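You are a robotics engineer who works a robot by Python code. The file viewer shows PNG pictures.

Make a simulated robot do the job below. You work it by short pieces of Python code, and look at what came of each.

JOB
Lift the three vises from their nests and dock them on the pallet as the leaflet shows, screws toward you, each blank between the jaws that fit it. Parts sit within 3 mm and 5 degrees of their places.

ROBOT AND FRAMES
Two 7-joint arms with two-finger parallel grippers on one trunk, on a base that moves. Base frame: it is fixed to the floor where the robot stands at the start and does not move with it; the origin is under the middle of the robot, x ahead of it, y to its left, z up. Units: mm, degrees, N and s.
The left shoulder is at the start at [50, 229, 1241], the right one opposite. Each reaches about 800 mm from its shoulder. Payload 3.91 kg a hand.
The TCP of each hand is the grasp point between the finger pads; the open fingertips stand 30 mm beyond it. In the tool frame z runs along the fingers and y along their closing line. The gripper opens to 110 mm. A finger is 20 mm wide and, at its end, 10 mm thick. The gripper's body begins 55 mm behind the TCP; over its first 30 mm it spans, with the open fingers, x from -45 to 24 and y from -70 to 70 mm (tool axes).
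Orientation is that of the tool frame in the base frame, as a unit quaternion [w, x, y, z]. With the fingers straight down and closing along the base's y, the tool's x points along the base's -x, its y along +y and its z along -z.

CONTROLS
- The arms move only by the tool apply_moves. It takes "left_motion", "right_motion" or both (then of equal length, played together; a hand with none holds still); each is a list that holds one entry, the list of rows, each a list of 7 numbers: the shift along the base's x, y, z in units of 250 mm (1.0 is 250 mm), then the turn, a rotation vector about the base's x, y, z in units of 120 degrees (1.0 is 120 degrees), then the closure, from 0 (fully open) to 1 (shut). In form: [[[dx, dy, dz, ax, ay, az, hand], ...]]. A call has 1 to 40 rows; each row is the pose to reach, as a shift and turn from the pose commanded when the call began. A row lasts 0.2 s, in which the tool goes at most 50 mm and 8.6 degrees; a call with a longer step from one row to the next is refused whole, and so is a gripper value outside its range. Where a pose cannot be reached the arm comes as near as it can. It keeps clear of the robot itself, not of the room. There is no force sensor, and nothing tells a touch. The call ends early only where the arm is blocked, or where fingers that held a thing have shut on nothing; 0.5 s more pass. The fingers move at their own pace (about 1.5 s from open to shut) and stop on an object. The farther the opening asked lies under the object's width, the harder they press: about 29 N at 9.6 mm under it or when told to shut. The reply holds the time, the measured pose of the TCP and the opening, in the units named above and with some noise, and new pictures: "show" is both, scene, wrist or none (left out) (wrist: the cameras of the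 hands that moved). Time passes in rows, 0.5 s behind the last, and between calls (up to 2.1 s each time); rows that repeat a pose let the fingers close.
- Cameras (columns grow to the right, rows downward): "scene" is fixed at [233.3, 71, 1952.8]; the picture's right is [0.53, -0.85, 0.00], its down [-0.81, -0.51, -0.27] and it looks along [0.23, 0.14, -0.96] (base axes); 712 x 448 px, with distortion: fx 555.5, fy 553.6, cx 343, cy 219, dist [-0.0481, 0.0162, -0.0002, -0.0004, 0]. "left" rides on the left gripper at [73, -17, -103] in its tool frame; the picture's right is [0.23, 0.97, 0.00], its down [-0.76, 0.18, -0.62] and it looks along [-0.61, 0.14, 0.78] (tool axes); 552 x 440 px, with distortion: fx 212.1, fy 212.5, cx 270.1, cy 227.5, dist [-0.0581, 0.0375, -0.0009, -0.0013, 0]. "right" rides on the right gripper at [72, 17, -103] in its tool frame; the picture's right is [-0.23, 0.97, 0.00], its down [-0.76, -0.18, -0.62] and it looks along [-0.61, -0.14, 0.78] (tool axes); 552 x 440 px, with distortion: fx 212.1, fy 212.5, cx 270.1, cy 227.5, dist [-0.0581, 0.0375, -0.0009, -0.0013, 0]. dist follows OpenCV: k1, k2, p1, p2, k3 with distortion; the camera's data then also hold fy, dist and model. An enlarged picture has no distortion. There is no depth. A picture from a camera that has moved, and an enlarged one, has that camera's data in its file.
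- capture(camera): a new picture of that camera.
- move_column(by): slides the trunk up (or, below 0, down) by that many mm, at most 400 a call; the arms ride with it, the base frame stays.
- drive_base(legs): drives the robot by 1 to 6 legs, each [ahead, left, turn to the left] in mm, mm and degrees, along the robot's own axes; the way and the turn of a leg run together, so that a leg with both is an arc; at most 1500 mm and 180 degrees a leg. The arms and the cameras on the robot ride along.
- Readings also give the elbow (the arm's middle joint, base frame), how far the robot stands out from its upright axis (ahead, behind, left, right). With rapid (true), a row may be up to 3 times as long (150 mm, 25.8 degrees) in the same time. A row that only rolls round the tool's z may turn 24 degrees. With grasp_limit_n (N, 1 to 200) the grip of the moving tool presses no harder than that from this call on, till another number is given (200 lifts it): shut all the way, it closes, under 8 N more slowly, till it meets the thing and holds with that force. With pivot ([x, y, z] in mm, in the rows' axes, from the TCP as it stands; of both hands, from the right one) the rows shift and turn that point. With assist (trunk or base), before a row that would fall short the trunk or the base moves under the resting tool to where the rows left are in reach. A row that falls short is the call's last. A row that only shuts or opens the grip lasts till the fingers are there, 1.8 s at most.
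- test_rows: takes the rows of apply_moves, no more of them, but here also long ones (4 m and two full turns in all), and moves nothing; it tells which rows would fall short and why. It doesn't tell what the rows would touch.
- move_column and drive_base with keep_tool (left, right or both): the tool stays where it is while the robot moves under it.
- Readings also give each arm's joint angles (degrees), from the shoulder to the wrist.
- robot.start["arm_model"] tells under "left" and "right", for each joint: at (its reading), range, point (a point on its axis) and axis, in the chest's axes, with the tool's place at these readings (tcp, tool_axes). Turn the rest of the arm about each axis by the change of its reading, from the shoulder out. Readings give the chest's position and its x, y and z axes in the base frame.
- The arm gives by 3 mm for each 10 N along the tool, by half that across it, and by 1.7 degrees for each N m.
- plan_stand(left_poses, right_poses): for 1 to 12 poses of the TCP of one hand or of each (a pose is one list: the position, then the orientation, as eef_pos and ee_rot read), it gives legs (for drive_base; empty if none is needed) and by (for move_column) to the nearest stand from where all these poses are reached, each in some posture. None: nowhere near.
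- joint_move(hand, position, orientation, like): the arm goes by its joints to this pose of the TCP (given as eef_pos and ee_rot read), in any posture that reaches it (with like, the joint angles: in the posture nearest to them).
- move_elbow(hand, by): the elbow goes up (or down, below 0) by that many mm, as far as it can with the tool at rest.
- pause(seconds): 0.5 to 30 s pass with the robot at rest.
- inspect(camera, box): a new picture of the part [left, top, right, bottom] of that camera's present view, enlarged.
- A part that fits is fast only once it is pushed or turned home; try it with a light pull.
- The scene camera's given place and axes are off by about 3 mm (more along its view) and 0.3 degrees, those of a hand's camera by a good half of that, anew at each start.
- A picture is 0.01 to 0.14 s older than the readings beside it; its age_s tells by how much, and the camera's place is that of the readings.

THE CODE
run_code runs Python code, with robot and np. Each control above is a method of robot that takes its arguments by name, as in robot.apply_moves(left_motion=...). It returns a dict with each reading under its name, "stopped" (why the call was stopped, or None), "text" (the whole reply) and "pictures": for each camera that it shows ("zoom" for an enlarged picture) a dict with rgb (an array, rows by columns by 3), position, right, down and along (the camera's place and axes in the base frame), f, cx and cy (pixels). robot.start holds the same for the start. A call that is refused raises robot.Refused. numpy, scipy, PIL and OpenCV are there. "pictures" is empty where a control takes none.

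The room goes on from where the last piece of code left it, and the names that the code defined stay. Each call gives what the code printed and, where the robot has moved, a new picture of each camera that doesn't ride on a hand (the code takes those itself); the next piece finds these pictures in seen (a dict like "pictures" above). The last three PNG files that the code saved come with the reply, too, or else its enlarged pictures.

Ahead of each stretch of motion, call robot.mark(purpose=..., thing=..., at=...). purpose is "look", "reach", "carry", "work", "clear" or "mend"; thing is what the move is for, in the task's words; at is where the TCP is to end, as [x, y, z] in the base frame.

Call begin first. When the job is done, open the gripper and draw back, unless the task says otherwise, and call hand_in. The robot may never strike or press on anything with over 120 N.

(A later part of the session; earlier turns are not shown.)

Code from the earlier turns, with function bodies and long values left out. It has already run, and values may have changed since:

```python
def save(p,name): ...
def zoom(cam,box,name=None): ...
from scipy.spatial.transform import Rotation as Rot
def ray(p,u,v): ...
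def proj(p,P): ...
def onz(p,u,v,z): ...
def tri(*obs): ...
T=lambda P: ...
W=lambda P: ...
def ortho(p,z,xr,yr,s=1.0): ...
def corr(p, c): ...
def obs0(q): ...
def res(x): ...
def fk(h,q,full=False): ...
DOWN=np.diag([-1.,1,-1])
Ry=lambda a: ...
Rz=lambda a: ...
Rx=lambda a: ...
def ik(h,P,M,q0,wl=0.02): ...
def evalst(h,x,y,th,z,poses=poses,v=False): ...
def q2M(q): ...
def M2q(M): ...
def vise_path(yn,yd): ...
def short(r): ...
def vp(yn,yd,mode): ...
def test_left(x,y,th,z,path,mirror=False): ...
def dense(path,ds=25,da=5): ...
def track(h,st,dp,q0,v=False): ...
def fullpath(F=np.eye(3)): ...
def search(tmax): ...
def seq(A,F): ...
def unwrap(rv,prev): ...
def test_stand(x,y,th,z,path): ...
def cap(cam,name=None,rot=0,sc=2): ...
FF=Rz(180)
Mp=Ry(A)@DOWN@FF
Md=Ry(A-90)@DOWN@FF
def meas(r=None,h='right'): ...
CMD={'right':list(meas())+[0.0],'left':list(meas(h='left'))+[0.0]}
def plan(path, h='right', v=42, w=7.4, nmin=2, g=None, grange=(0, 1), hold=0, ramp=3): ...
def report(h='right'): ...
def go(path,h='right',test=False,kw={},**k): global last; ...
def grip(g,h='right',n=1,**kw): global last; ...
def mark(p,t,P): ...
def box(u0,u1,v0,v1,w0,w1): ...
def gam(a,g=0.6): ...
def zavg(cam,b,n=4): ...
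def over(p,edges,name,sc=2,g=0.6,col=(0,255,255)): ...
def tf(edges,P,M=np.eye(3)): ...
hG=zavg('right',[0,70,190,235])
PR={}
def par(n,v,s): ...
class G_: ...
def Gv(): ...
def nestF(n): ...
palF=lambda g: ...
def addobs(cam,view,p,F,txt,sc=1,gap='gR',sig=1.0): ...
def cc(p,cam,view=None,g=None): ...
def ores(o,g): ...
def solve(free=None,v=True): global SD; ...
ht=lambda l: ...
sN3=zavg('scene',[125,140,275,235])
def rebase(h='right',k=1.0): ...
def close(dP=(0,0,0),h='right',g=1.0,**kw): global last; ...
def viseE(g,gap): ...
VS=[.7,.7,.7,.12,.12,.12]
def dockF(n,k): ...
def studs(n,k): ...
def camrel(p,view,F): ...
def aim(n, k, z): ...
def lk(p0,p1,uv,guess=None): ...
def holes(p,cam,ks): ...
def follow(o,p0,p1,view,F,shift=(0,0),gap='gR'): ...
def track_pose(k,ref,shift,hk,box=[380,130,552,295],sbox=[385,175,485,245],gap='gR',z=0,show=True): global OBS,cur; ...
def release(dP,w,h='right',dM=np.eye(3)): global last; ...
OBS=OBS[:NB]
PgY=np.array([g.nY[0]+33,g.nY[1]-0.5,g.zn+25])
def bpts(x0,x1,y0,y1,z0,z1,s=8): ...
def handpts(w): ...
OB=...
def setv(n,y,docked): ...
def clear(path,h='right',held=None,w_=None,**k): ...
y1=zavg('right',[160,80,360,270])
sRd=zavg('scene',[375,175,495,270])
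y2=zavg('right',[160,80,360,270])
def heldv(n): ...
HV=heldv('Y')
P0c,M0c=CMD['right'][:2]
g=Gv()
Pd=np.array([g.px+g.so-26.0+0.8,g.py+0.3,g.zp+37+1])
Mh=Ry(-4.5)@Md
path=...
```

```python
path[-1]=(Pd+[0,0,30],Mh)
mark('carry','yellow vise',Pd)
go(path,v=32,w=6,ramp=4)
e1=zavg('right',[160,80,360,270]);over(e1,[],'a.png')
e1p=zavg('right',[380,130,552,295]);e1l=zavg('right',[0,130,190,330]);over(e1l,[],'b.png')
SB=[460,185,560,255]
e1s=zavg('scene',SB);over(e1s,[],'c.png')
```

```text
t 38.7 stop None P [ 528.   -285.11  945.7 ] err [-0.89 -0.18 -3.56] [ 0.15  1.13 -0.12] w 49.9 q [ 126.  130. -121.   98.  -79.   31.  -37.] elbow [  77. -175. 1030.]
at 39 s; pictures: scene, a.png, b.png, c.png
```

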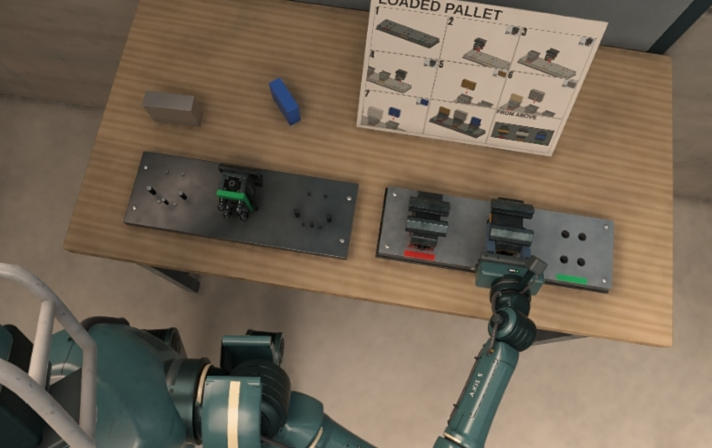

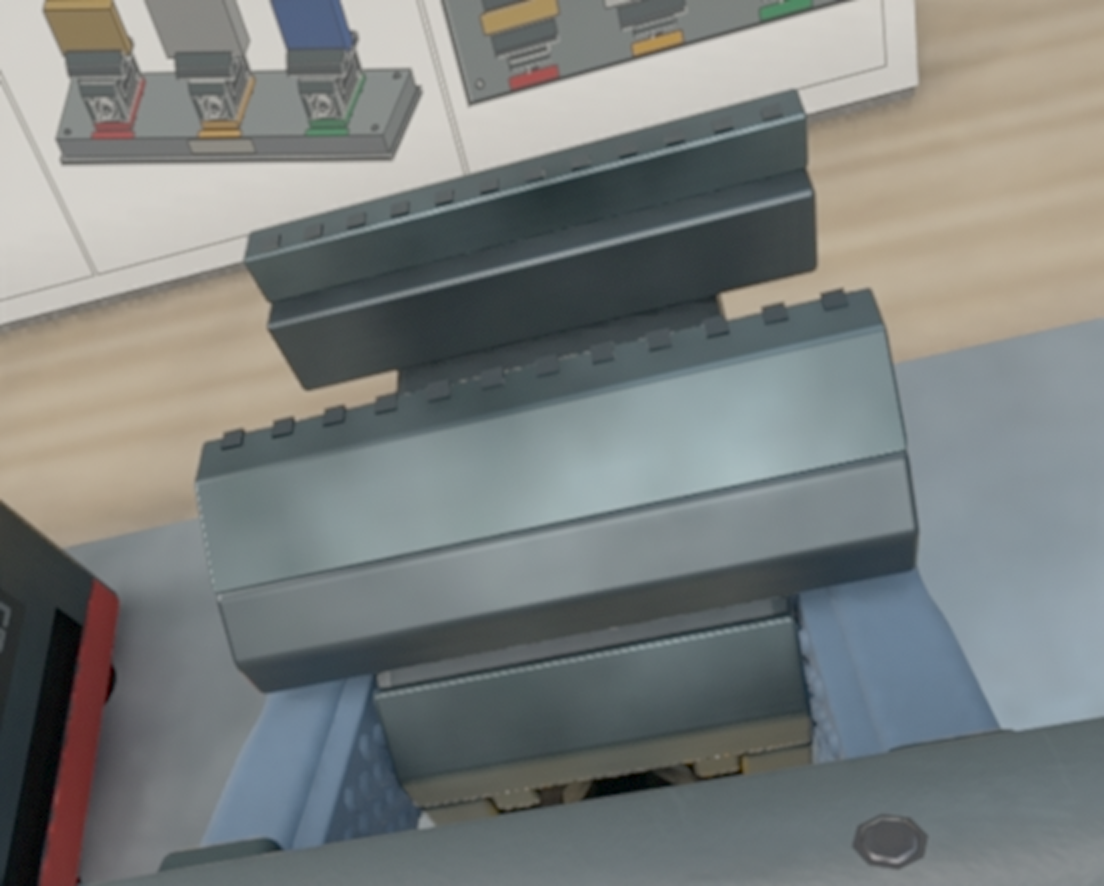

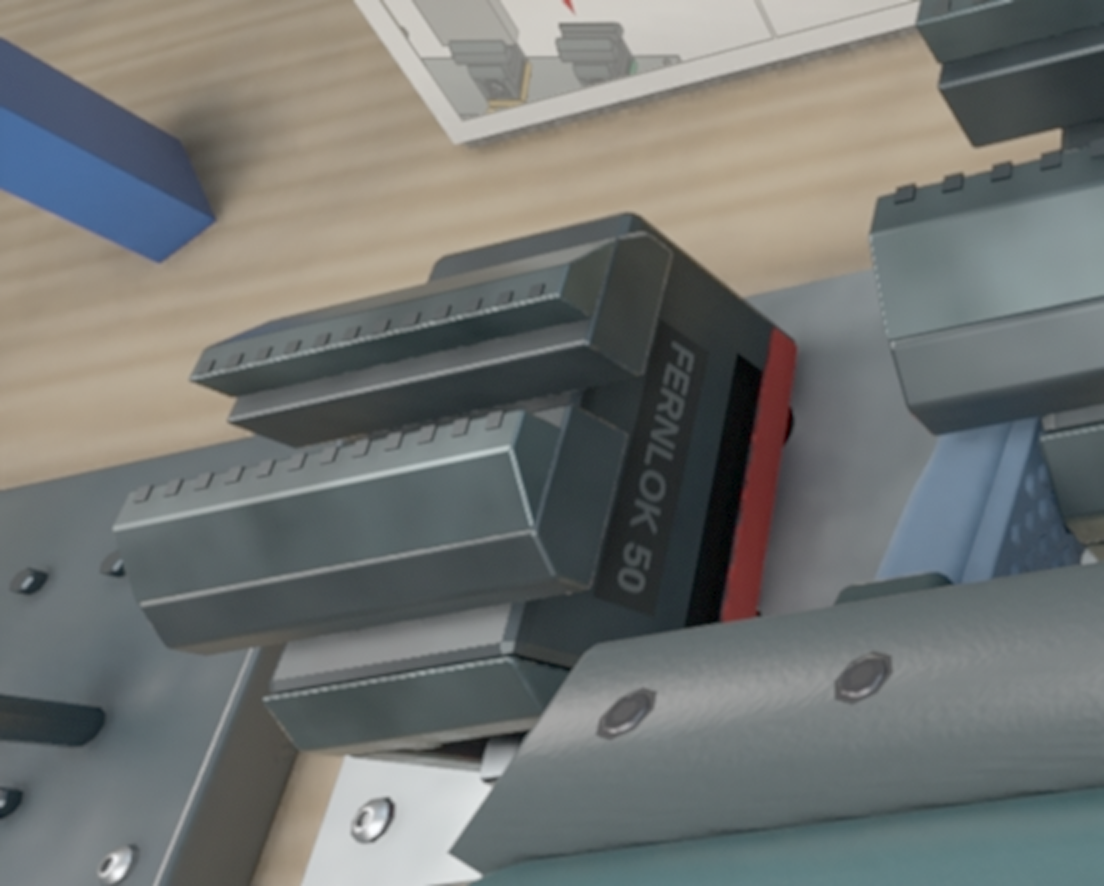

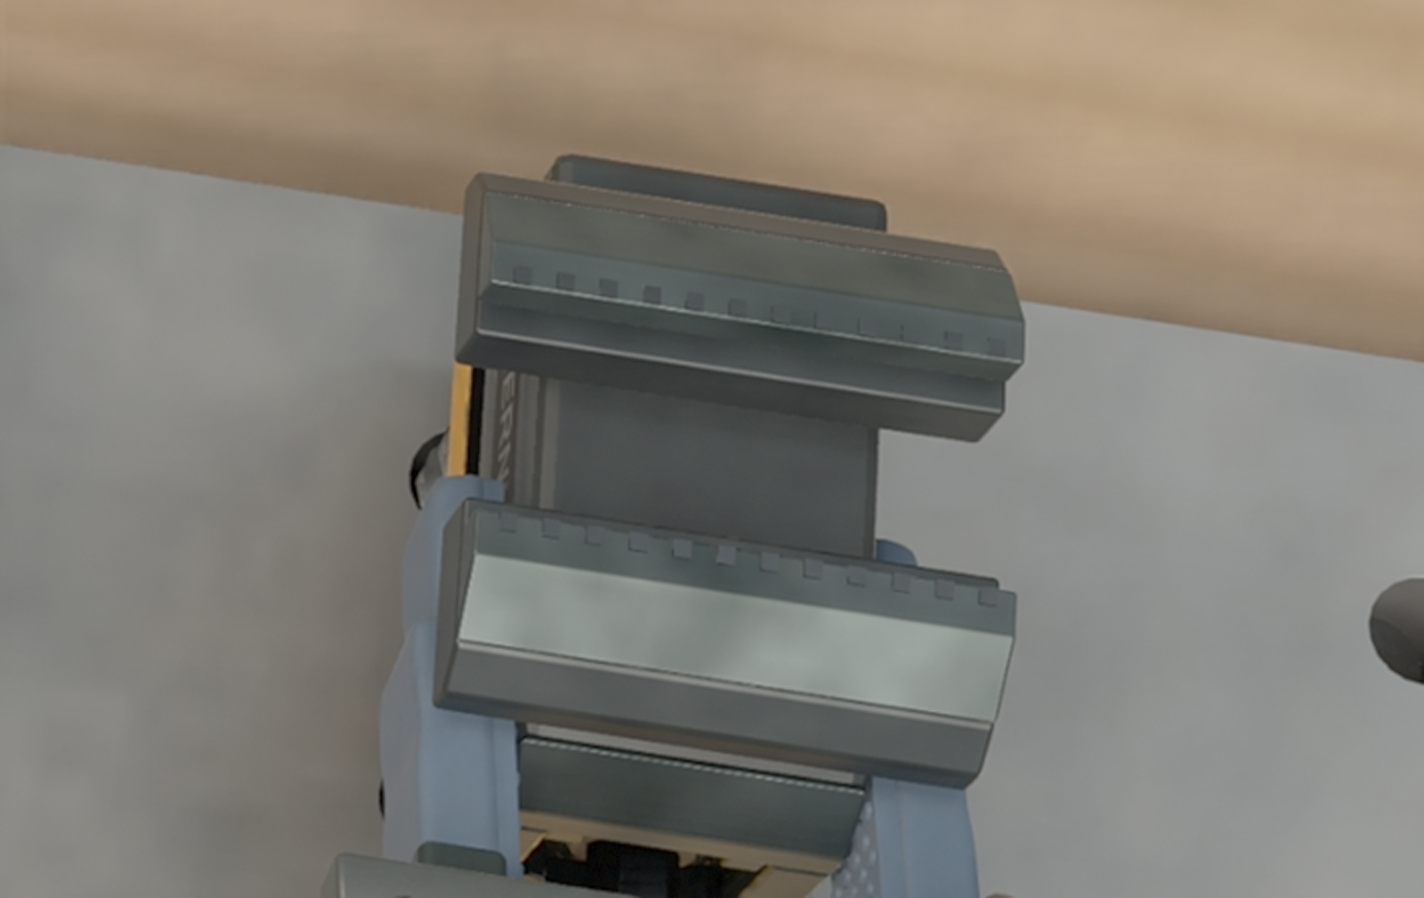

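```python
for k in ('h2','h3','vr4','vr5','hh','vv'): PR.pop(k,None)
par('h4',[0,0,25,0,0,0],[20,20,20,10,10,10]);par('vr6',np.zeros(6),VS);par('dR',np.zeros(6),[1,1,.05,.05,.05,1])
addobs('cr','vr6',e1,dockF('h4',0),'204,443:jt,jw,g;871,288:jt,-jw,g;196,483:jt,jw,g+t1;886,328:jt,-jw,g+t1;217,597:js,jw,g+c;906,452:js,-jw,g+c;237,665:j1,jw,g+o;917,531:j1,-jw,g+o;262,692:j0,jw,g+o;916,569:j0,-jw,g+o;249,234:jt,jw,-g-t1;797,88:jt,-jw,-g-t1;245,262:jt,jw,-g;806,115:jt,-jw,-g;272,304:js,jw,-g;807,168:js,-jw,-g;268,326:js,jw,-g+e;815,192:js,-jw,-g+e;304,389:j0,jw,-g+e;817,269:j0,-jw,-g+e;377,694:ub,ww,Lb;794,617:ub,-ww,Lb',sc=2,gap='gY')
addobs('cs',None,e1s,dockF('h4',0),'490,281:jt,jw,-g;1024,362:jt,-jw,-g;477,329:js,jw,-g+e;1004,412:js,-jw,-g+e;475,553:jt,jw,g+t1;1014,636:jt,-jw,g+t1;457,640:js,jw,g+c;994,724:js,-jw,g+c;1016,593:jt,-jw,g;998,579:js,-jw,g-e;433,704:j0,jw,g+o;966,787:j0,-jw,g+o;455,358:j0,jw,-g+e;977,441:j0,-jw,-g+e',sc=2,gap='gY')
refY=(OBS[-2],e1,OBS[-1],e1s)
addobs('cr','vr6',e1p,palF,holes(e1p,'cr',[-1]),sig=.5)
addobs('cr','vr6',e1l,dockF('dR',1),'190,379:jt,jw,-g;559,293:jt,-jw,-g;587,343:js,-jw,-g+e;229,420:js,jw,-g+e;643,377:j0,-jw,-g+e;511,447:jt,-jw,g+t1;113,529:jt,jw,g+t1;533,529:js,-jw,g+c;140,606:js,jw,g+c;591,592:j0,-jw,g+o;797,342:0,-bw,-L2;774,327:bt,-bw,-L2',sc=2)
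NB=len(OBS);solve();studs('h4',0)
```

```text
4 holes 8.533251566308294
bw=25.55 bt=9.56 L=51.16 j0=55.88 j1=61.51 js=67.39 jt=74.61 jw=38.22 su=24.17 sl=57.12 st=22.60 ww=24.39 ub=53.98 uc=45.65 Lb=43.19 Le=50.85 e=4.95 o=23.10 c=17.28 t1=6.52 hx=25.99 hy=17.03 gR=11.02 gG=14.64 gY=18.03 zn=919.91 zp=881.00 px=553.17 py=-285.34 pa=-0.05 pp=150.11 L2=47.22 so=0.48 sx0=-69.08 sx1=-57.21 sw=30.13
cs [-1.82 -1.79  3.25 -0.16 -0.04  0.03] +- [1.29 1.66 1.51 0.09 0.07 0.08]
cl [ 0.38  0.51  2.33  0.02  0.09 -0.03] +- [1.01 1.11 1.1  0.14 0.12 0.12]
cr [-1.07  1.94 -4.51 -0.02 -0.   -0.1 ] +- [0.57 0.52 0.69 0.08 0.08 0.08]
nR [523.48  84.98  -0.15] +- [0.51 0.59 0.11]
nG [523.75 235.48  -0.12] +- [0.65 0.73 0.12]
nY [523.79 385.6    0.23] +- [0.83 0.91 0.16]
vl0 [ 0.06  0.08  0.17  0.01  0.03 -0.01] +- [0.66 0.67 0.69 0.11 0.11 0.11]
vr0 [-0.16  0.39 -0.48  0.02  0.05 -0.  ] +- [0.68 0.65 0.65 0.09 0.09 0.08]
vr1 [-0.03 -0.94  0.44  0.08 -0.04 -0.02] +- [0.45 0.55 0.51 0.09 0.09 0.07]
vr2 [ 0.47  0.35 -0.33 -0.01 -0.01  0.01] +- [0.45 0.53 0.51 0.11 0.11 0.08]
h1 [-3.08 -2.22 23.88  0.14  4.12  0.06] +- [0.5  0.31 0.55 0.2  0.26 0.12]
vr3 [-0.08  0.77 -0.27 -0.   -0.03 -0.02] +- [0.42 0.56 0.54 0.09 0.09 0.07]
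zero [-0.  0.  0. -0.  0. -0.] +- [0. 0. 0. 0. 0. 0.]
h4 [ 0.57 -0.63 22.32  0.16  6.15  0.1 ] +- [0.43 0.23 0.29 0.14 0.22 0.1 ]
vr6 [-0.35 -0.36  0.37 -0.11  0.04 -0.  ] +- [0.5  0.57 0.52 0.1  0.09 0.07]
dR [-0.37  0.72  0.   -0.   -0.03  0.01] +- [0.45 0.51 0.05 0.05 0.05 0.19]
rms [1.7, 1.6, 1.0, 1.5, 1.6, 0.3, 0.4, 0.3, 0.7, 1.1, 0.9, 0.9, 0.6, 0.6, 0.6, 0.7, 0.6, 0.3, 0.4, 0.5, 0.5, 0.1, 1.7]
  outlier 0 (j0,-jw,gR+o) [-4.88  2.26]
  outlier 22 (0,-bw,-L2) [2.65 5.09]
stud -1 1 [-1.72 -0.62  2.73]
stud -1 -1 [-1.67 -0.62  2.63]
stud 1 1 [-2.02 -0.52 -2.84]
stud 1 -1 [-1.97 -0.52 -2.93]
tcp in vise [39.33  0.99 30.6 ] rel rot [-0.15 -9.51  0.01]
at 39 s; pictures: none, as the robot has not moved
```

```python
Pa,Ma=aim('h4',0,21)
Pa=Pa+[0.6,0,0]
go([(Pa,Ma),(Pa-[0,0,10],Ma)],v=4,w=2,ramp=2)
track_pose(0,refY,(-4,16),[-1],sbox=SB,gap='gY',z=11)
```

```text
t 40.3 stop None P [ 525.63 -285.08  931.6 ] err [ 1.09 -0.94 -3.29] [ 0.16  0.4  -0.16] w 49.9 q [ 135.  136. -125.   97.  -74.   30.  -50.] elbow [  74. -150.  990.]
4 holes 8.505386149695621

hh [-0.34  0.73  9.47  0.03  2.8   0.01] +- [0.25 0.25 0.44 0.14 0.16 0.09]
vv [ 0.79 -0.45  0.51  0.03  0.02  0.02] +- [0.21 0.25 0.41 0.08 0.07 0.06]
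rms [1.7, 1.6, 1.0, 1.5, 1.6, 0.3, 0.4, 0.3, 0.7, 1.1, 0.9, 0.9, 0.6, 0.6, 0.6, 0.7, 0.6, 0.3, 0.4, 0.5, 0.5, 0.1, 1.7, 0.5, 0.4, 0.2]
  outlier 0 (j0,-jw,gR+o) [-4.88  2.26]
  outlier 22 (0,-bw,-L2) [2.65 5.09]
stud -1 1 [ -1.42   0.74 -11.8 ]
stud -1 -1 [ -1.41   0.74 -11.82]
stud 1 1 [ -1.48   0.75 -14.35]
stud 1 -1 [ -1.48   0.75 -14.36]
tcp in vise [39.73 -0.47 29.65] rel rot [ -0.22 -13.04   0.05]
at 40 s; pictures: scene, a.png, c.png
```

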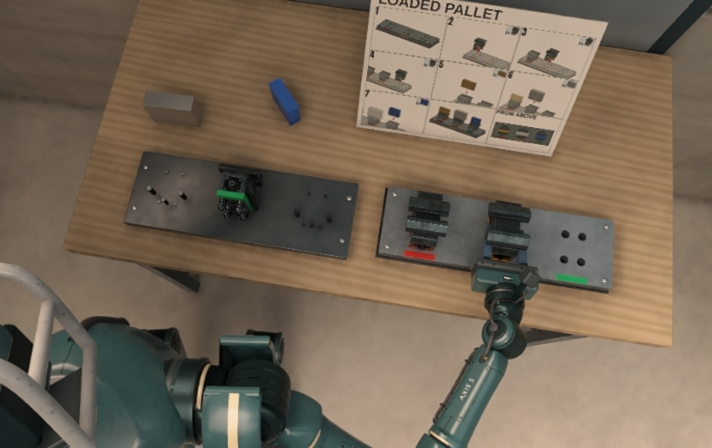

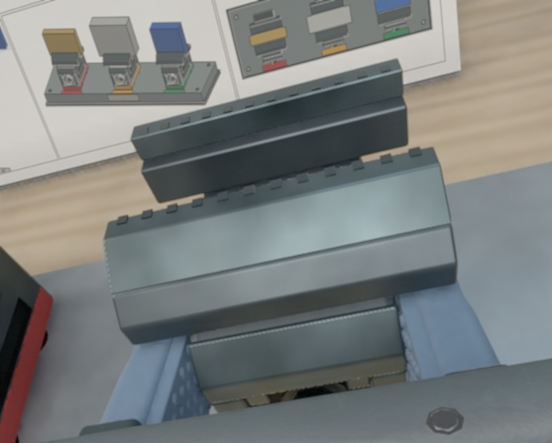

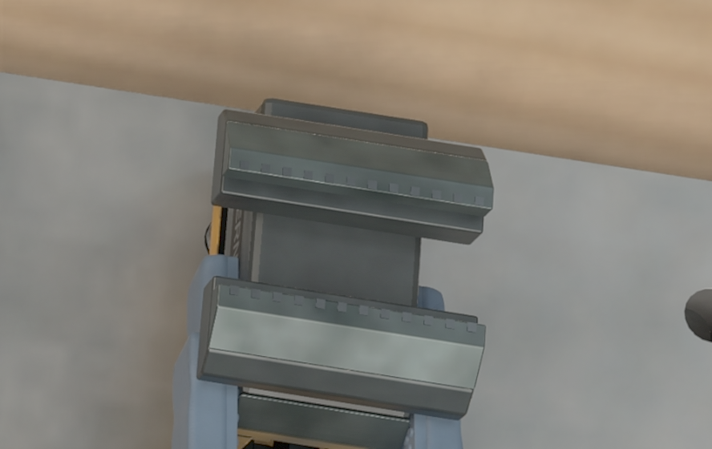

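```python
Pa,Ma=aim('hh',0,-8)
mark('work','yellow vise',Pa+[0,0,6])
go([(Pa+[0.6,0,0],Ry(1.0)@Ma)],v=5,w=1,ramp=2,hold=1)
track_pose(0,refY,(-10,22),[-1],sbox=SB,gap='gY',z=0)
```

```text
t 41.7 stop None P [ 523.97 -285.14  921.8 ] err [ 0.47 -0.3   5.78] [ 0.18 -1.3   0.09] w 49.9 q [ 138.  139. -127.   94.  -68.   30.  -59.] elbow [  76. -140.  970.]
4 holes 8.543455927967294

hh [-0.27  0.5   0.57 -0.02 -0.08 -0.09] +- [0.27 0.27 0.44 0.16 0.18 0.1 ]
vv [ 0.07 -0.2   1.24 -0.03 -0.09 -0.07] +- [0.22 0.26 0.42 0.08 0.08 0.07]
rms [1.7, 1.6, 1.0, 1.5, 1.6, 0.3, 0.4, 0.3, 0.7, 1.1, 0.9, 0.9, 0.6, 0.6, 0.6, 0.7, 0.6, 0.3, 0.4, 0.5, 0.5, 0.1, 1.7, 15.5, 6.6, 0.2]
  outlier 0 (j0,-jw,gR+o) [-4.88  2.26]
  outlier 22 (0,-bw,-L2) [2.65 5.09]
  outlier 23 (jt,jw,-gY-t1) [-18.86  94.06]
  outlier 23 (js,-jw,-gY) [0.92 8.54]
  outlier 23 (js,-jw,-gY+e) [ 5.45 35.  ]
  outlier 24 (js,jw,gY+c) [-34.97   1.14]
stud -1 1 [ -0.21   0.53 -22.07]
stud -1 -1 [ -0.27   0.53 -22.06]
stud 1 1 [ -0.21   0.45 -22.  ]
stud 1 -1 [ -0.27   0.45 -21.98]
tcp in vise [40.27 -0.39 29.34] rel rot [  0.1  -13.67  -0.03]
at 42 s; pictures: scene, a.png, c.png
```

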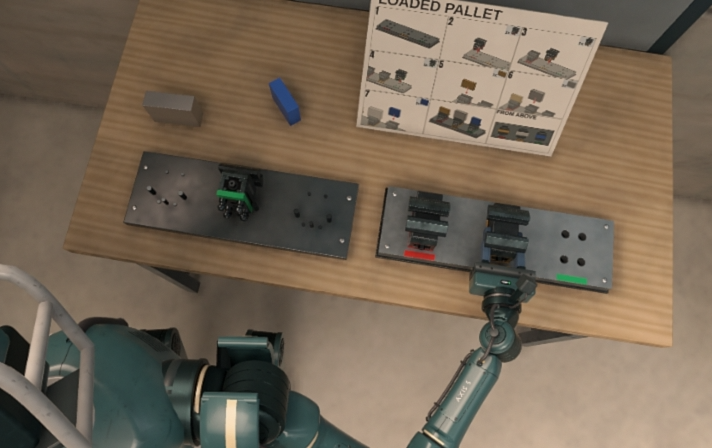

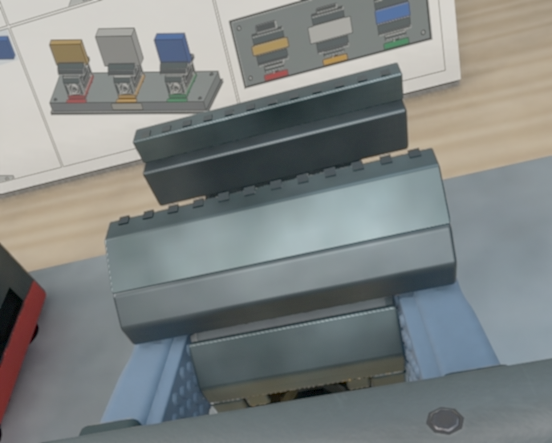

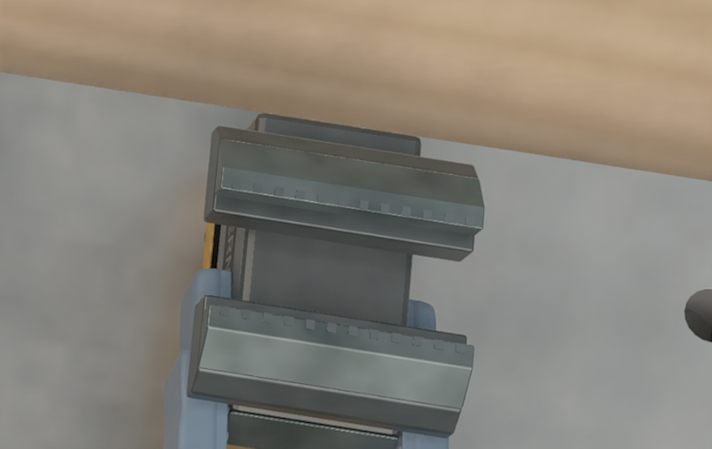

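```python
OBS=OBS[:NB];g=Gv()
X,e=tri((cc(hG,'cr','vr1'),862/2,412/2),(cc(sN3,'cs'),1226/2,609/2));print('pin top',T(X)-nestF('G')(g)[0],e)
mark('clear','yellow vise',[500,-285,992])
release(np.array([0.,0,5]),92,dM=Ry(-0.8))
setv('Y',-285,True)
Mp3=Ry(24)@DOWN@FF;Md3=Ry(-90)@Mp3
PgG=np.array([g.nG[0]+31.5-1.0,g.nG[1]-1.0,g.zn+14.5])
path=[([502,-285,992],Ry(4)@Md),([520,-190,1032],Ry(22)@Md),([542,50,1044],Ry(62)@Md),(PgG+[0,-35,100],Ry(-3)@Mp3),(PgG+[0,0,72],Mp3),(PgG,Mp3)]
clear(path,v=32,w=6,ramp=4)
Pd=np.array([g.px+g.so-15+0.8,g.py-g.pp+0.3,g.zp+35]);Mh=Ry(-2)@Md3
path2=[(PgG+[0,0,50],Mp3),([552,150,1035],Ry(-6)@Mp3),([545,-60,1064],Ry(-35)@Mp3),([540,-290,1050],Ry(-75)@Mp3),(Pd+[0,22,105],Ry(0)@Md3),(Pd+[0,0,62],Mh),(Pd+[0,0,31],Mh)]
go(path+path2+[(Pd-[0,0,8],Ry(-3)@Mh)],v=70,w=14,test=True)
```

```text
pin top [ 11.81 -32.95 -20.  ] [0.08, 0.08]
t 42.7 stop None P [ 523.31 -283.89  922.4 ] err [-0.19  0.96  1.38] [ 0.11 -0.39  0.03] w 92.1 q [ 138.  139. -127.   95.  -68.   30.  -59.] elbow [  77. -141.  969.]
26 rows {'table': (34.4, 0.0), 'pallet': (21.5, 0.0), 'nest': (27.9, 26.0), 'pins': (2.0, 26.0), 'Rb': (35.6, 6.25), 'Ga': (6.0, 26.0), 'Gb': (7.3, 26.0), 'Ya': (19.8, 0.25), 'Yb': (7.3, 0.5)}
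25 every row is in reach
at 43 s; pictures: scene
```

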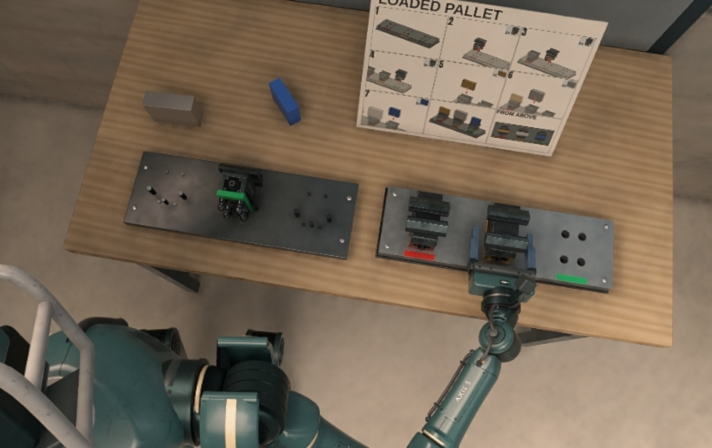

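```python
mark('reach','green vise',PgG)
go(path,v=32,w=6,ramp=4)
g1=zavg('right',[160,80,360,270]);g=Gv();over(cc(g1,'cr'),tf(viseE(g,g.gG),*nestF('G')(g)),'a.png')
over(zavg('scene',[185,140,305,230]),[],'b.png',sc=1)
sYd=zavg('scene',[455,185,575,280]);over(cc(sYd,'cs'),tf(viseE(g,g.gY),*dockF('zero',0)(g)),'c.png')
print(meas()[0]-nestF('G')(g)[0])
```

```text
t 48.3 stop None P [554.67 233.49 933.7 ] err [ 0.41 -0.99 -0.71] [-0.1  -0.19  0.04] w 92.1 q [ 89.  33. -95.  87. -69.  95.  62.] elbow [ 474.  -20. 1141.]
[30.91 -1.99 13.79]
at 48 s; pictures: scene, a.png, b.png, c.png
```

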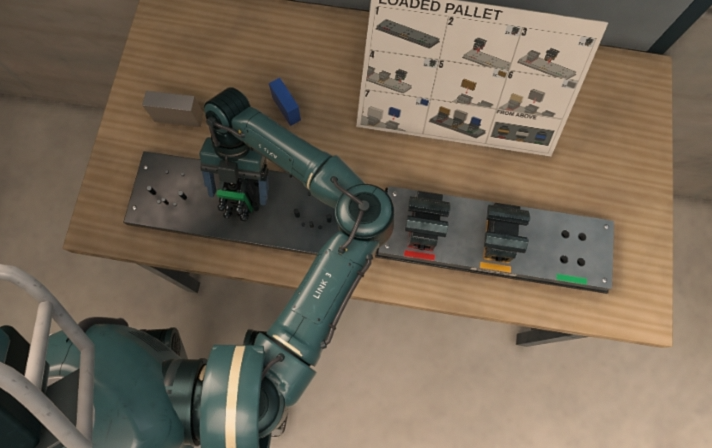

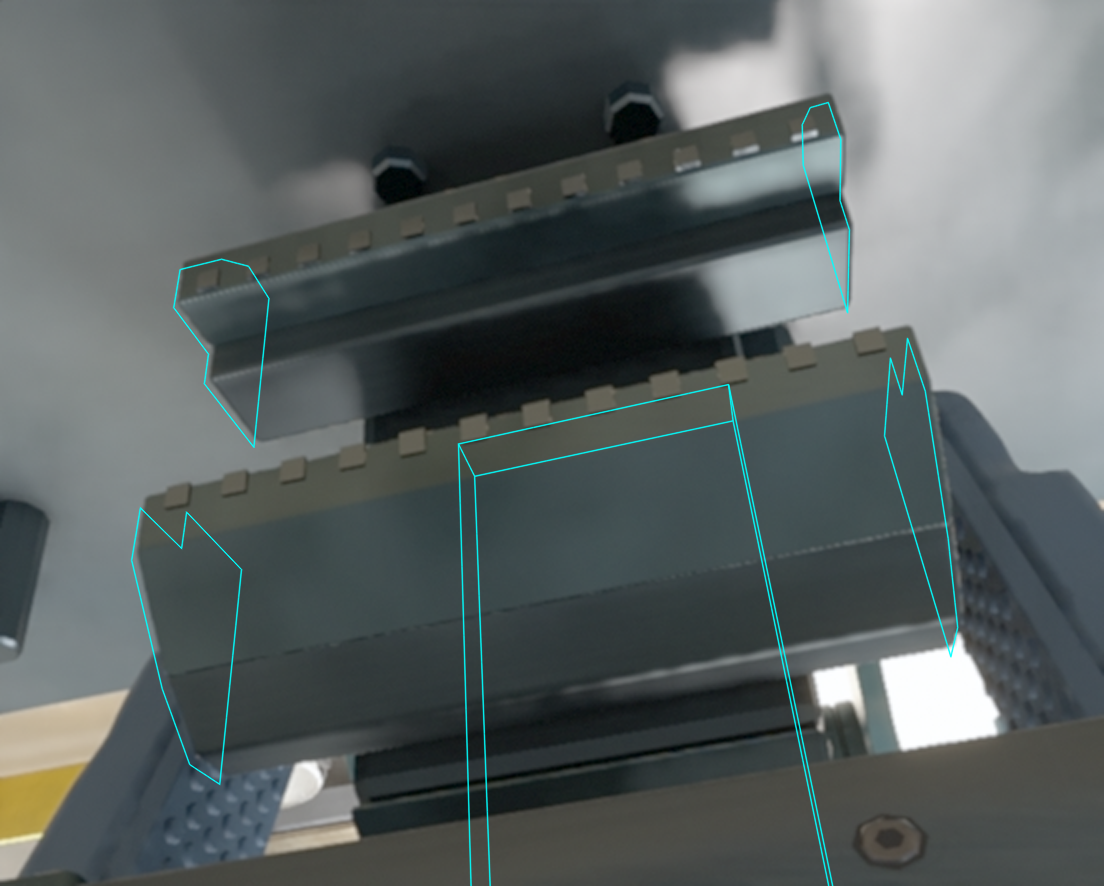

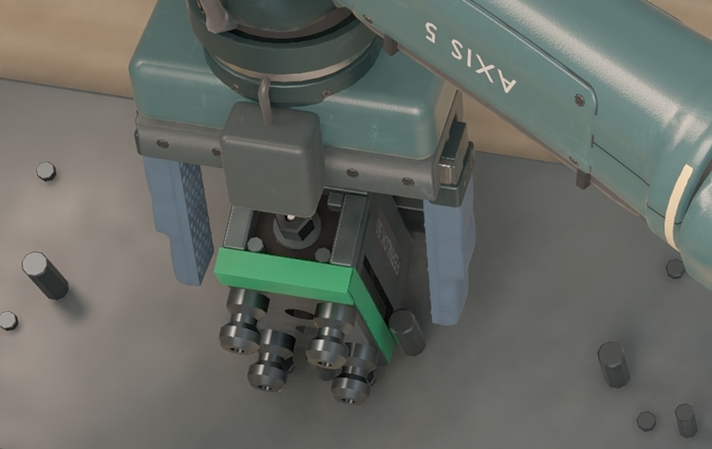

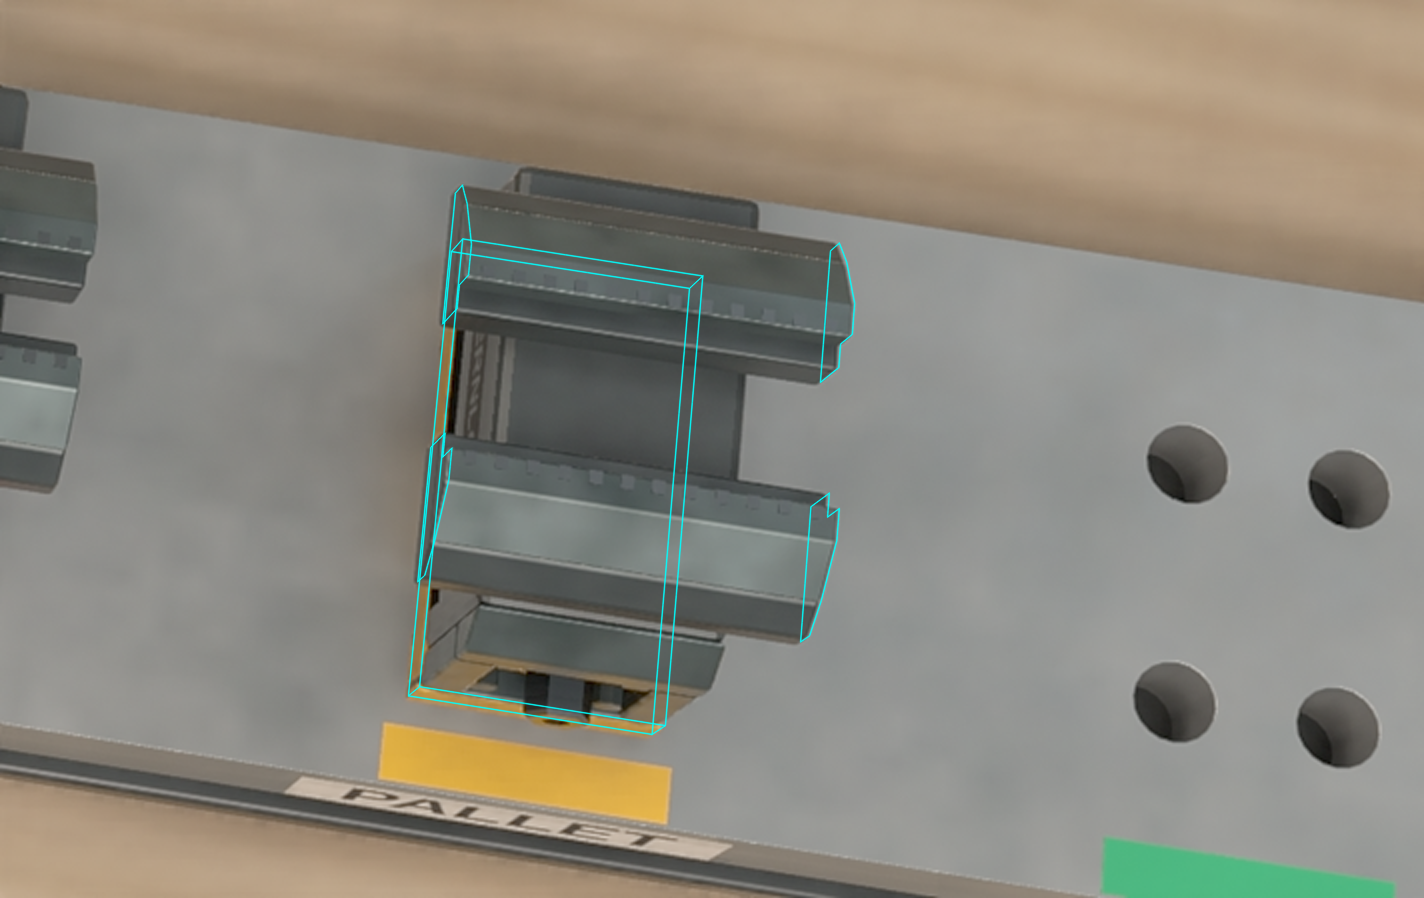

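```python
close()
g2=zavg('right',[160,80,360,270]);over(g2,[],'a.png',sc=1)
HV=heldv('G');setv('G',0,None)
P0c,M0c=CMD['right'][:2];g=Gv()
Pd=np.array([g.px+g.so-15.5+0.8,g.py-g.pp+0.0,g.zp+35]);Mh=Ry(-3)@Md3
path=[(P0c+[0,0,50],M0c),([552,150,1035],Ry(-6)@Mp3),([545,-60,1064],Ry(-35)@Mp3),([540,-290,1052],Ry(-75)@Mp3),(Pd+[0,22,105],Ry(0)@Md3),(Pd+[0,0,62],Mh),(Pd+[0,0,31],Mh)]
clear(path,held=HV,w_=50,v=32,w=6,ramp=4);go(path+[(Pd-[0,0,8],Ry(-5)@Mh)],v=32,w=6,ramp=4,test=True)
```

```text
t 49.7 stop None P [555.02 233.55 933.7 ] err [ 0.77 -0.92 -0.71] [-0.13 -0.19 -0.07] w 49.9 q [ 89.  33. -95.  87. -70.  95.  62.] elbow [ 474.  -20. 1141.]
29 rows {'table': (18.5, 0.0), 'pallet': (9.7, 29.0), 'nest': (0.5, 0.0), 'pins': (0.0, 0.0), 'Rb': (31.2, 17.75), 'Yb': (25.9, 22.75)}
30 every row is in reach
at 50 s; pictures: scene, a.png
```

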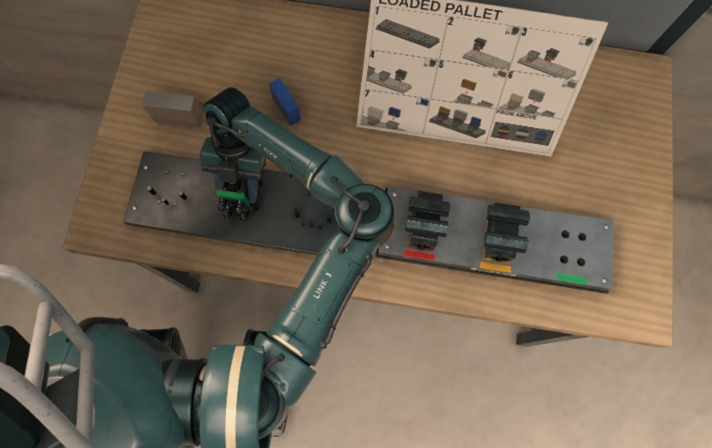

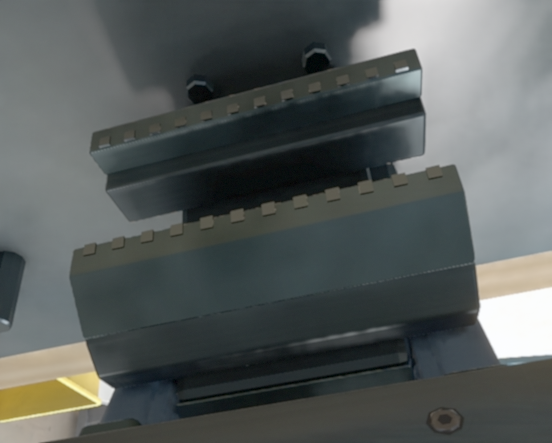

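```python
mark('carry','green vise',Pd)
go(path,v=32,w=6,ramp=4)
f1=zavg('right',[160,80,360,270]);over(f1,[],'a.png')
f1l=zavg('right',[0,130,190,330]);over(f1l,[],'b.png')
SB=[540,195,640,265]
f1s=zavg('scene',SB);over(f1s,[],'c.png')
```

```text
t 56.8 stop None P [ 539.25 -433.89  944.7 ] err [ 0.3   1.56 -2.3 ] [0.19 0.67 0.17] w 49.9 q [ 149.  116. -129.   51.  -54.   51.  -73.] elbow [ 175. -197. 1037.]
at 57 s; pictures: scene, a.png, b.png, c.png
```

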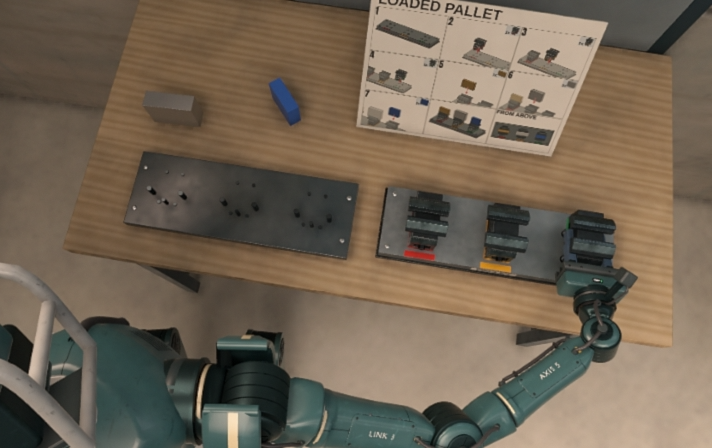

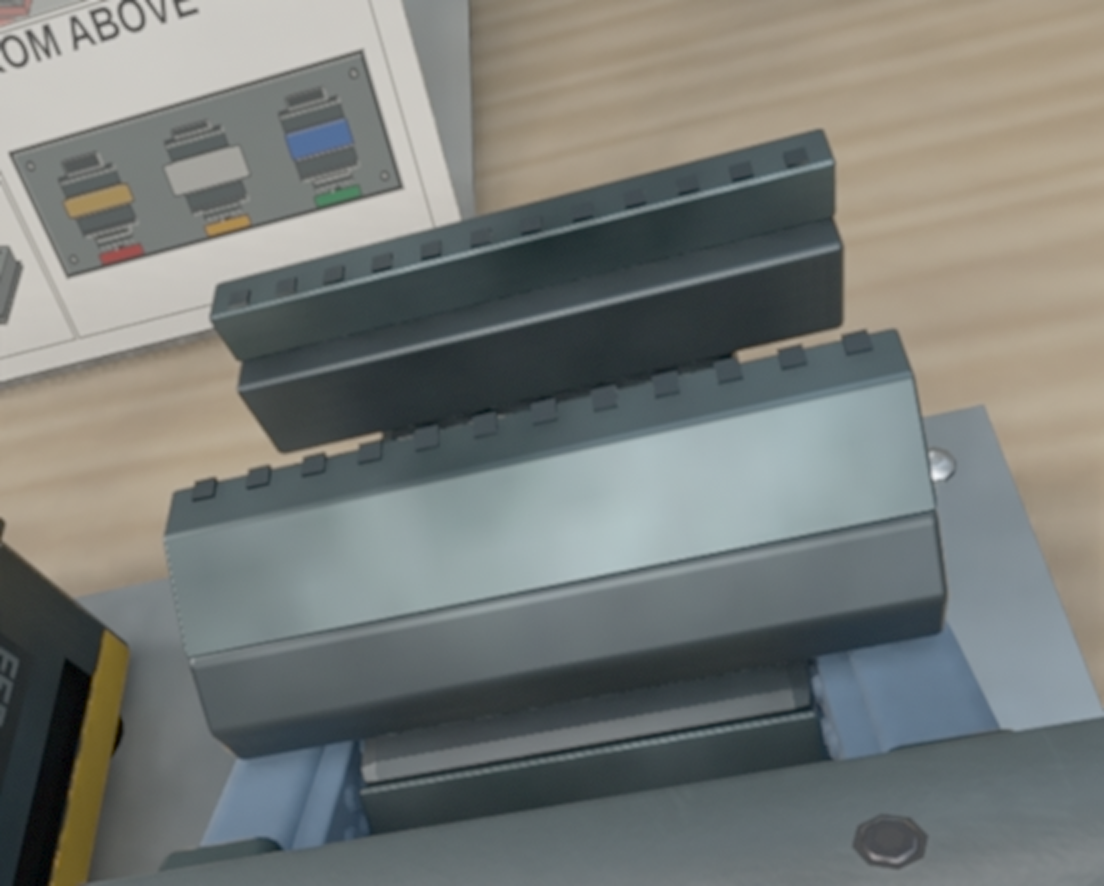

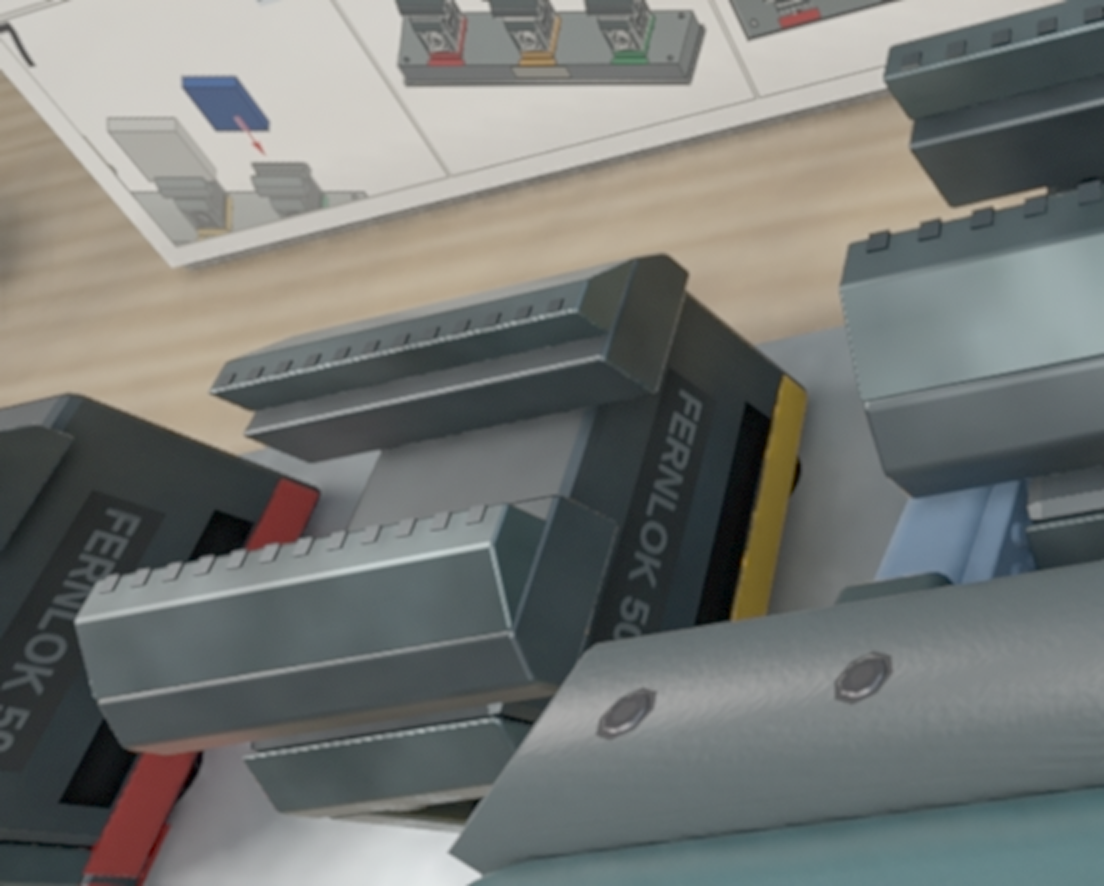

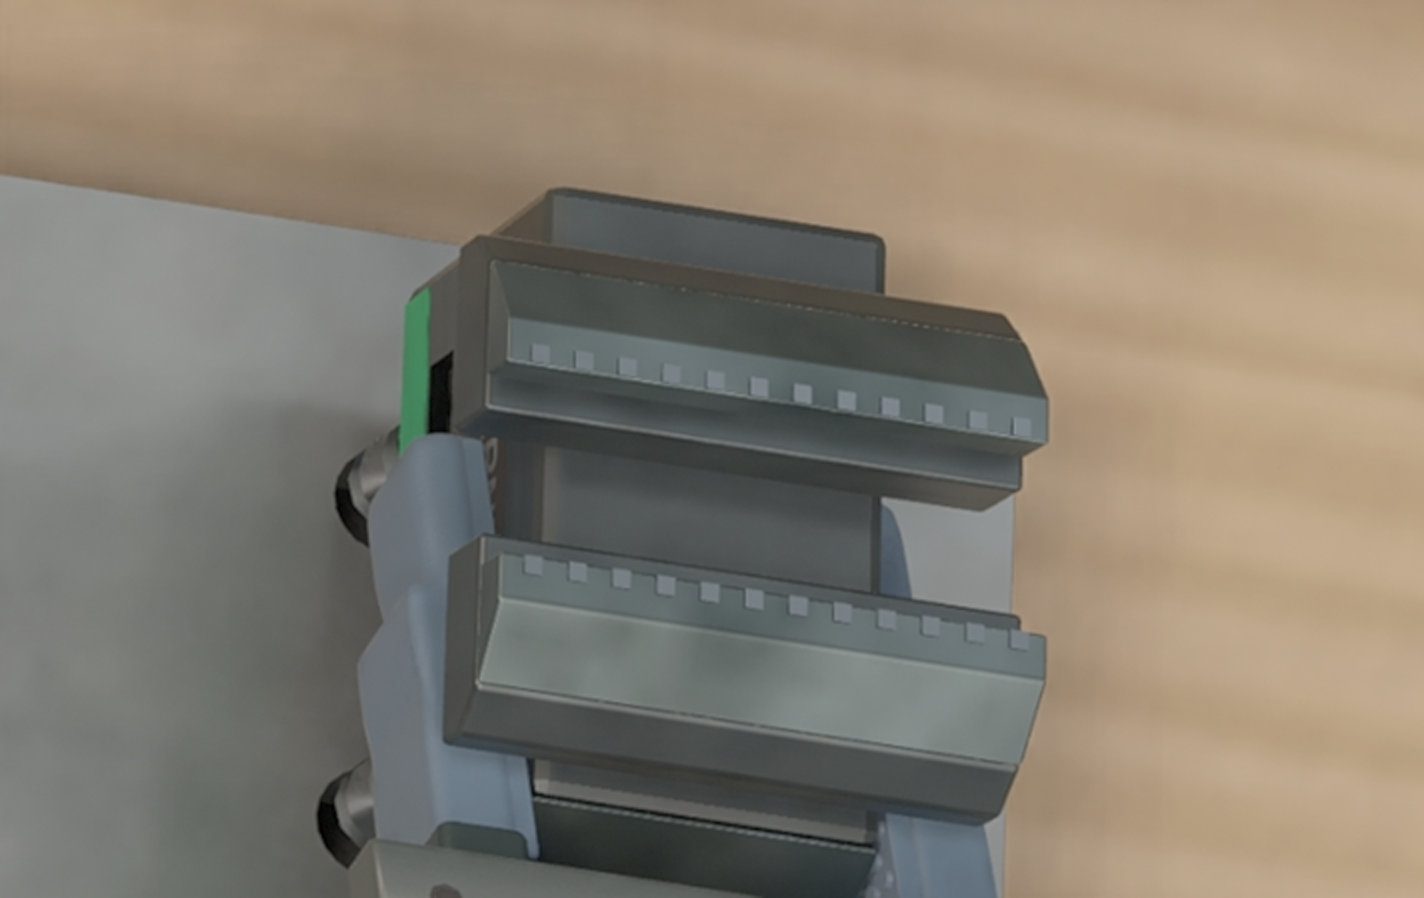

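```python
for k in ('hh','vv'): PR.pop(k,None)
par('h5',[0,0,25,0,0,0],[20,20,20,10,10,10]);par('vr7',np.zeros(6),VS);par('dY',np.zeros(6),[1,1,.05,.05,.05,1])
addobs('cr','vr7',f1,dockF('h5',-1),'173,493:jt,jw,g;897,328:jt,-jw,g;165,538:jt,jw,g+t1;913,375:jt,-jw,g+t1;189,659:js,jw,g+c;935,511:js,-jw,g+c;212,732:j1,jw,g+o;946,594:j1,-jw,g+o;238,759:j0,jw,g+o;943,632:j0,-jw,g+o;217,285:jt,jw,-g-t1;822,127:jt,-jw,-g-t1;211,320:jt,jw,-g;834,161:jt,-jw,-g;242,362:js,jw,-g;834,218:js,-jw,-g;237,391:js,jw,-g+e;843,247:js,-jw,-g+e;280,453:j0,jw,-g+e;843,325:j0,-jw,-g+e;361,791:ub,ww,Lb;817,711:ub,-ww,Lb',sc=2,gap='gG')
addobs('cs',None,f1s,dockF('h5',-1),'506,360:jt,jw,-g;1048,443:jt,-jw,-g;486,406:js,jw,-g+e;1021,489:js,-jw,-g+e;496,597:jt,jw,g+t1;1045,680:jt,-jw,g+t1;476,682:js,jw,g+c;1020,766:js,-jw,g+c;1047,636:jt,-jw,g;499,553:jt,jw,g;1019,616:js,-jw,g-e;482,534:js,jw,g-e;442,741:j0,jw,g+o;983,824:j0,-jw,g+o;984,512:j0,-jw,-g+e',sc=2,gap='gG')
refG=(OBS[-2],f1,OBS[-1],f1s)
addobs('cr','vr7',f1l,dockF('dY',0),'210,392:jt,jw,-g;578,308:jt,-jw,-g;604,358:js,-jw,-g+e;245,435:js,jw,-g+e;656,392:j0,-jw,-g+e;492,541:jt,-jw,g+t1;75,624:jt,jw,g+t1;512,630:js,-jw,g+c;99,703:js,jw,g+c;558,494:js,-jw,g-e;617,522:j0,-jw,g-e',sc=2,gap='gY')
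SN=['jt,jw,-g','jt,-jw,-g','js,jw,-g+e','js,-jw,-g+e','jt,jw,g+t1','jt,-jw,g+t1','js,jw,g+c','js,-jw,g+c']
st_=lambda l:';'.join(f'{u},{v}:{e}' for (u,v),e in zip(l,SN))
addobs('cs',None,sYd,dockF('dY',0),st_([(469,276),(851,335),(458,309),(837,368),(447,481),(835,542),(433,543),(818,604)]),sc=2,gap='gY')
addobs('cs',None,sRd,dockF('dR',1),st_([(467,289),(851,348),(461,322),(841,381),(447,425),(833,486),(439,489),(820,549)]),sc=2,gap='gR')
NB=len(OBS);solve();studs('h5',-1)
p=cap('right');over(p,[],'a.png',g=.9)
```

```text
bw=25.55 bt=9.57 L=51.13 j0=55.90 j1=61.55 js=67.37 jt=74.61 jw=38.22 su=24.17 sl=57.09 st=22.57 ww=24.41 ub=53.96 uc=45.66 Lb=43.22 Le=50.84 e=4.97 o=23.08 c=17.27 t1=6.53 hx=25.98 hy=17.02 gR=11.04 gG=14.55 gY=18.09 zn=920.26 zp=881.41 px=553.16 py=-285.16 pa=-0.04 pp=150.06 L2=47.21 so=0.42 sx0=-69.02 sx1=-57.17 sw=30.11
cs [-1.47 -1.53  3.14 -0.14 -0.06  0.02] +- [1.24 1.58 1.35 0.09 0.07 0.07]
cl [ 0.36  0.58  2.04  0.02  0.09 -0.04] +- [1.   1.1  1.06 0.14 0.12 0.12]
cr [-1.05  2.24 -4.57 -0.02 -0.   -0.11] +- [0.55 0.49 0.65 0.08 0.07 0.07]
nR [523.4   85.01  -0.14] +- [0.48 0.59 0.11]
nG [523.65 235.5   -0.11] +- [0.61 0.72 0.11]
nY [523.64 385.62   0.24] +- [0.76 0.87 0.16]
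vl0 [ 0.05  0.09  0.15  0.01  0.03 -0.01] +- [0.66 0.67 0.69 0.11 0.11 0.11]
vr0 [-0.17  0.35 -0.54  0.03  0.06 -0.01] +- [0.68 0.65 0.65 0.09 0.09 0.08]
vr1 [-0.04 -0.93  0.44  0.07 -0.04 -0.02] +- [0.44 0.56 0.51 0.09 0.08 0.07]
vr2 [ 0.46  0.42 -0.35 -0.   -0.01  0.02] +- [0.45 0.53 0.51 0.11 0.11 0.08]
h1 [-2.97 -2.28 23.65  0.14  4.13  0.06] +- [0.47 0.3  0.52 0.2  0.25 0.12]
vr3 [-0.2   0.42 -0.38  0.01 -0.03 -0.03] +- [0.37 0.48 0.52 0.09 0.09 0.07]
zero [-0.  0.  0. -0.  0. -0.] +- [0. 0. 0. 0. 0. 0.]
h4 [ 0.62 -0.7  22.12  0.16  6.19  0.12] +- [0.4  0.2  0.2  0.14 0.2  0.1 ]
vr6 [-0.45 -0.73  0.23 -0.1   0.02 -0.03] +- [0.42 0.49 0.42 0.1  0.08 0.06]
dR [-0.52  0.44  0.   -0.01 -0.03 -0.01] +- [0.37 0.23 0.05 0.05 0.05 0.14]
h5 [ 0.12  0.98 27.86  0.08  1.94  0.14] +- [0.44 0.23 0.28 0.15 0.22 0.1 ]
vr7 [ 0.25  0.62  0.31 -0.01  0.01  0.03] +- [0.5  0.52 0.45 0.1  0.09 0.08]
dY [-0.36  0.13  0.   -0.02  0.01 -0.04] +- [0.35 0.2  0.05 0.05 0.05 0.13]
rms [1.7, 1.6, 1.0, 1.5, 1.6, 0.3, 0.4, 0.3, 0.7, 1.1, 0.9, 0.9, 0.6, 0.7, 0.5, 0.7, 0.6, 0.3, 0.4, 0.5, 0.5, 0.1, 1.7, 0.6, 0.6, 0.7, 0.5, 0.6]
  outlier 0 (j0,-jw,gR+o) [-4.82  2.22]
  outlier 11 (0,-bw,-L2) [0.54 3.49]
  outlier 22 (0,-bw,-L2) [2.94 5.14]
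  outlier 22 (bt,-bw,-L2) [2.19 2.89]
stud -1 1 [-0.67  0.95  6.22]
stud -1 -1 [-0.59  0.95  6.17]
stud 1 1 [-0.7   1.07  4.46]
stud 1 -1 [-0.62  1.07  4.41]
tcp in vise [34.92  0.42 15.53] rel rot [ 0.07 -8.27 -0.12]
at 57 s; pictures: a.png
```

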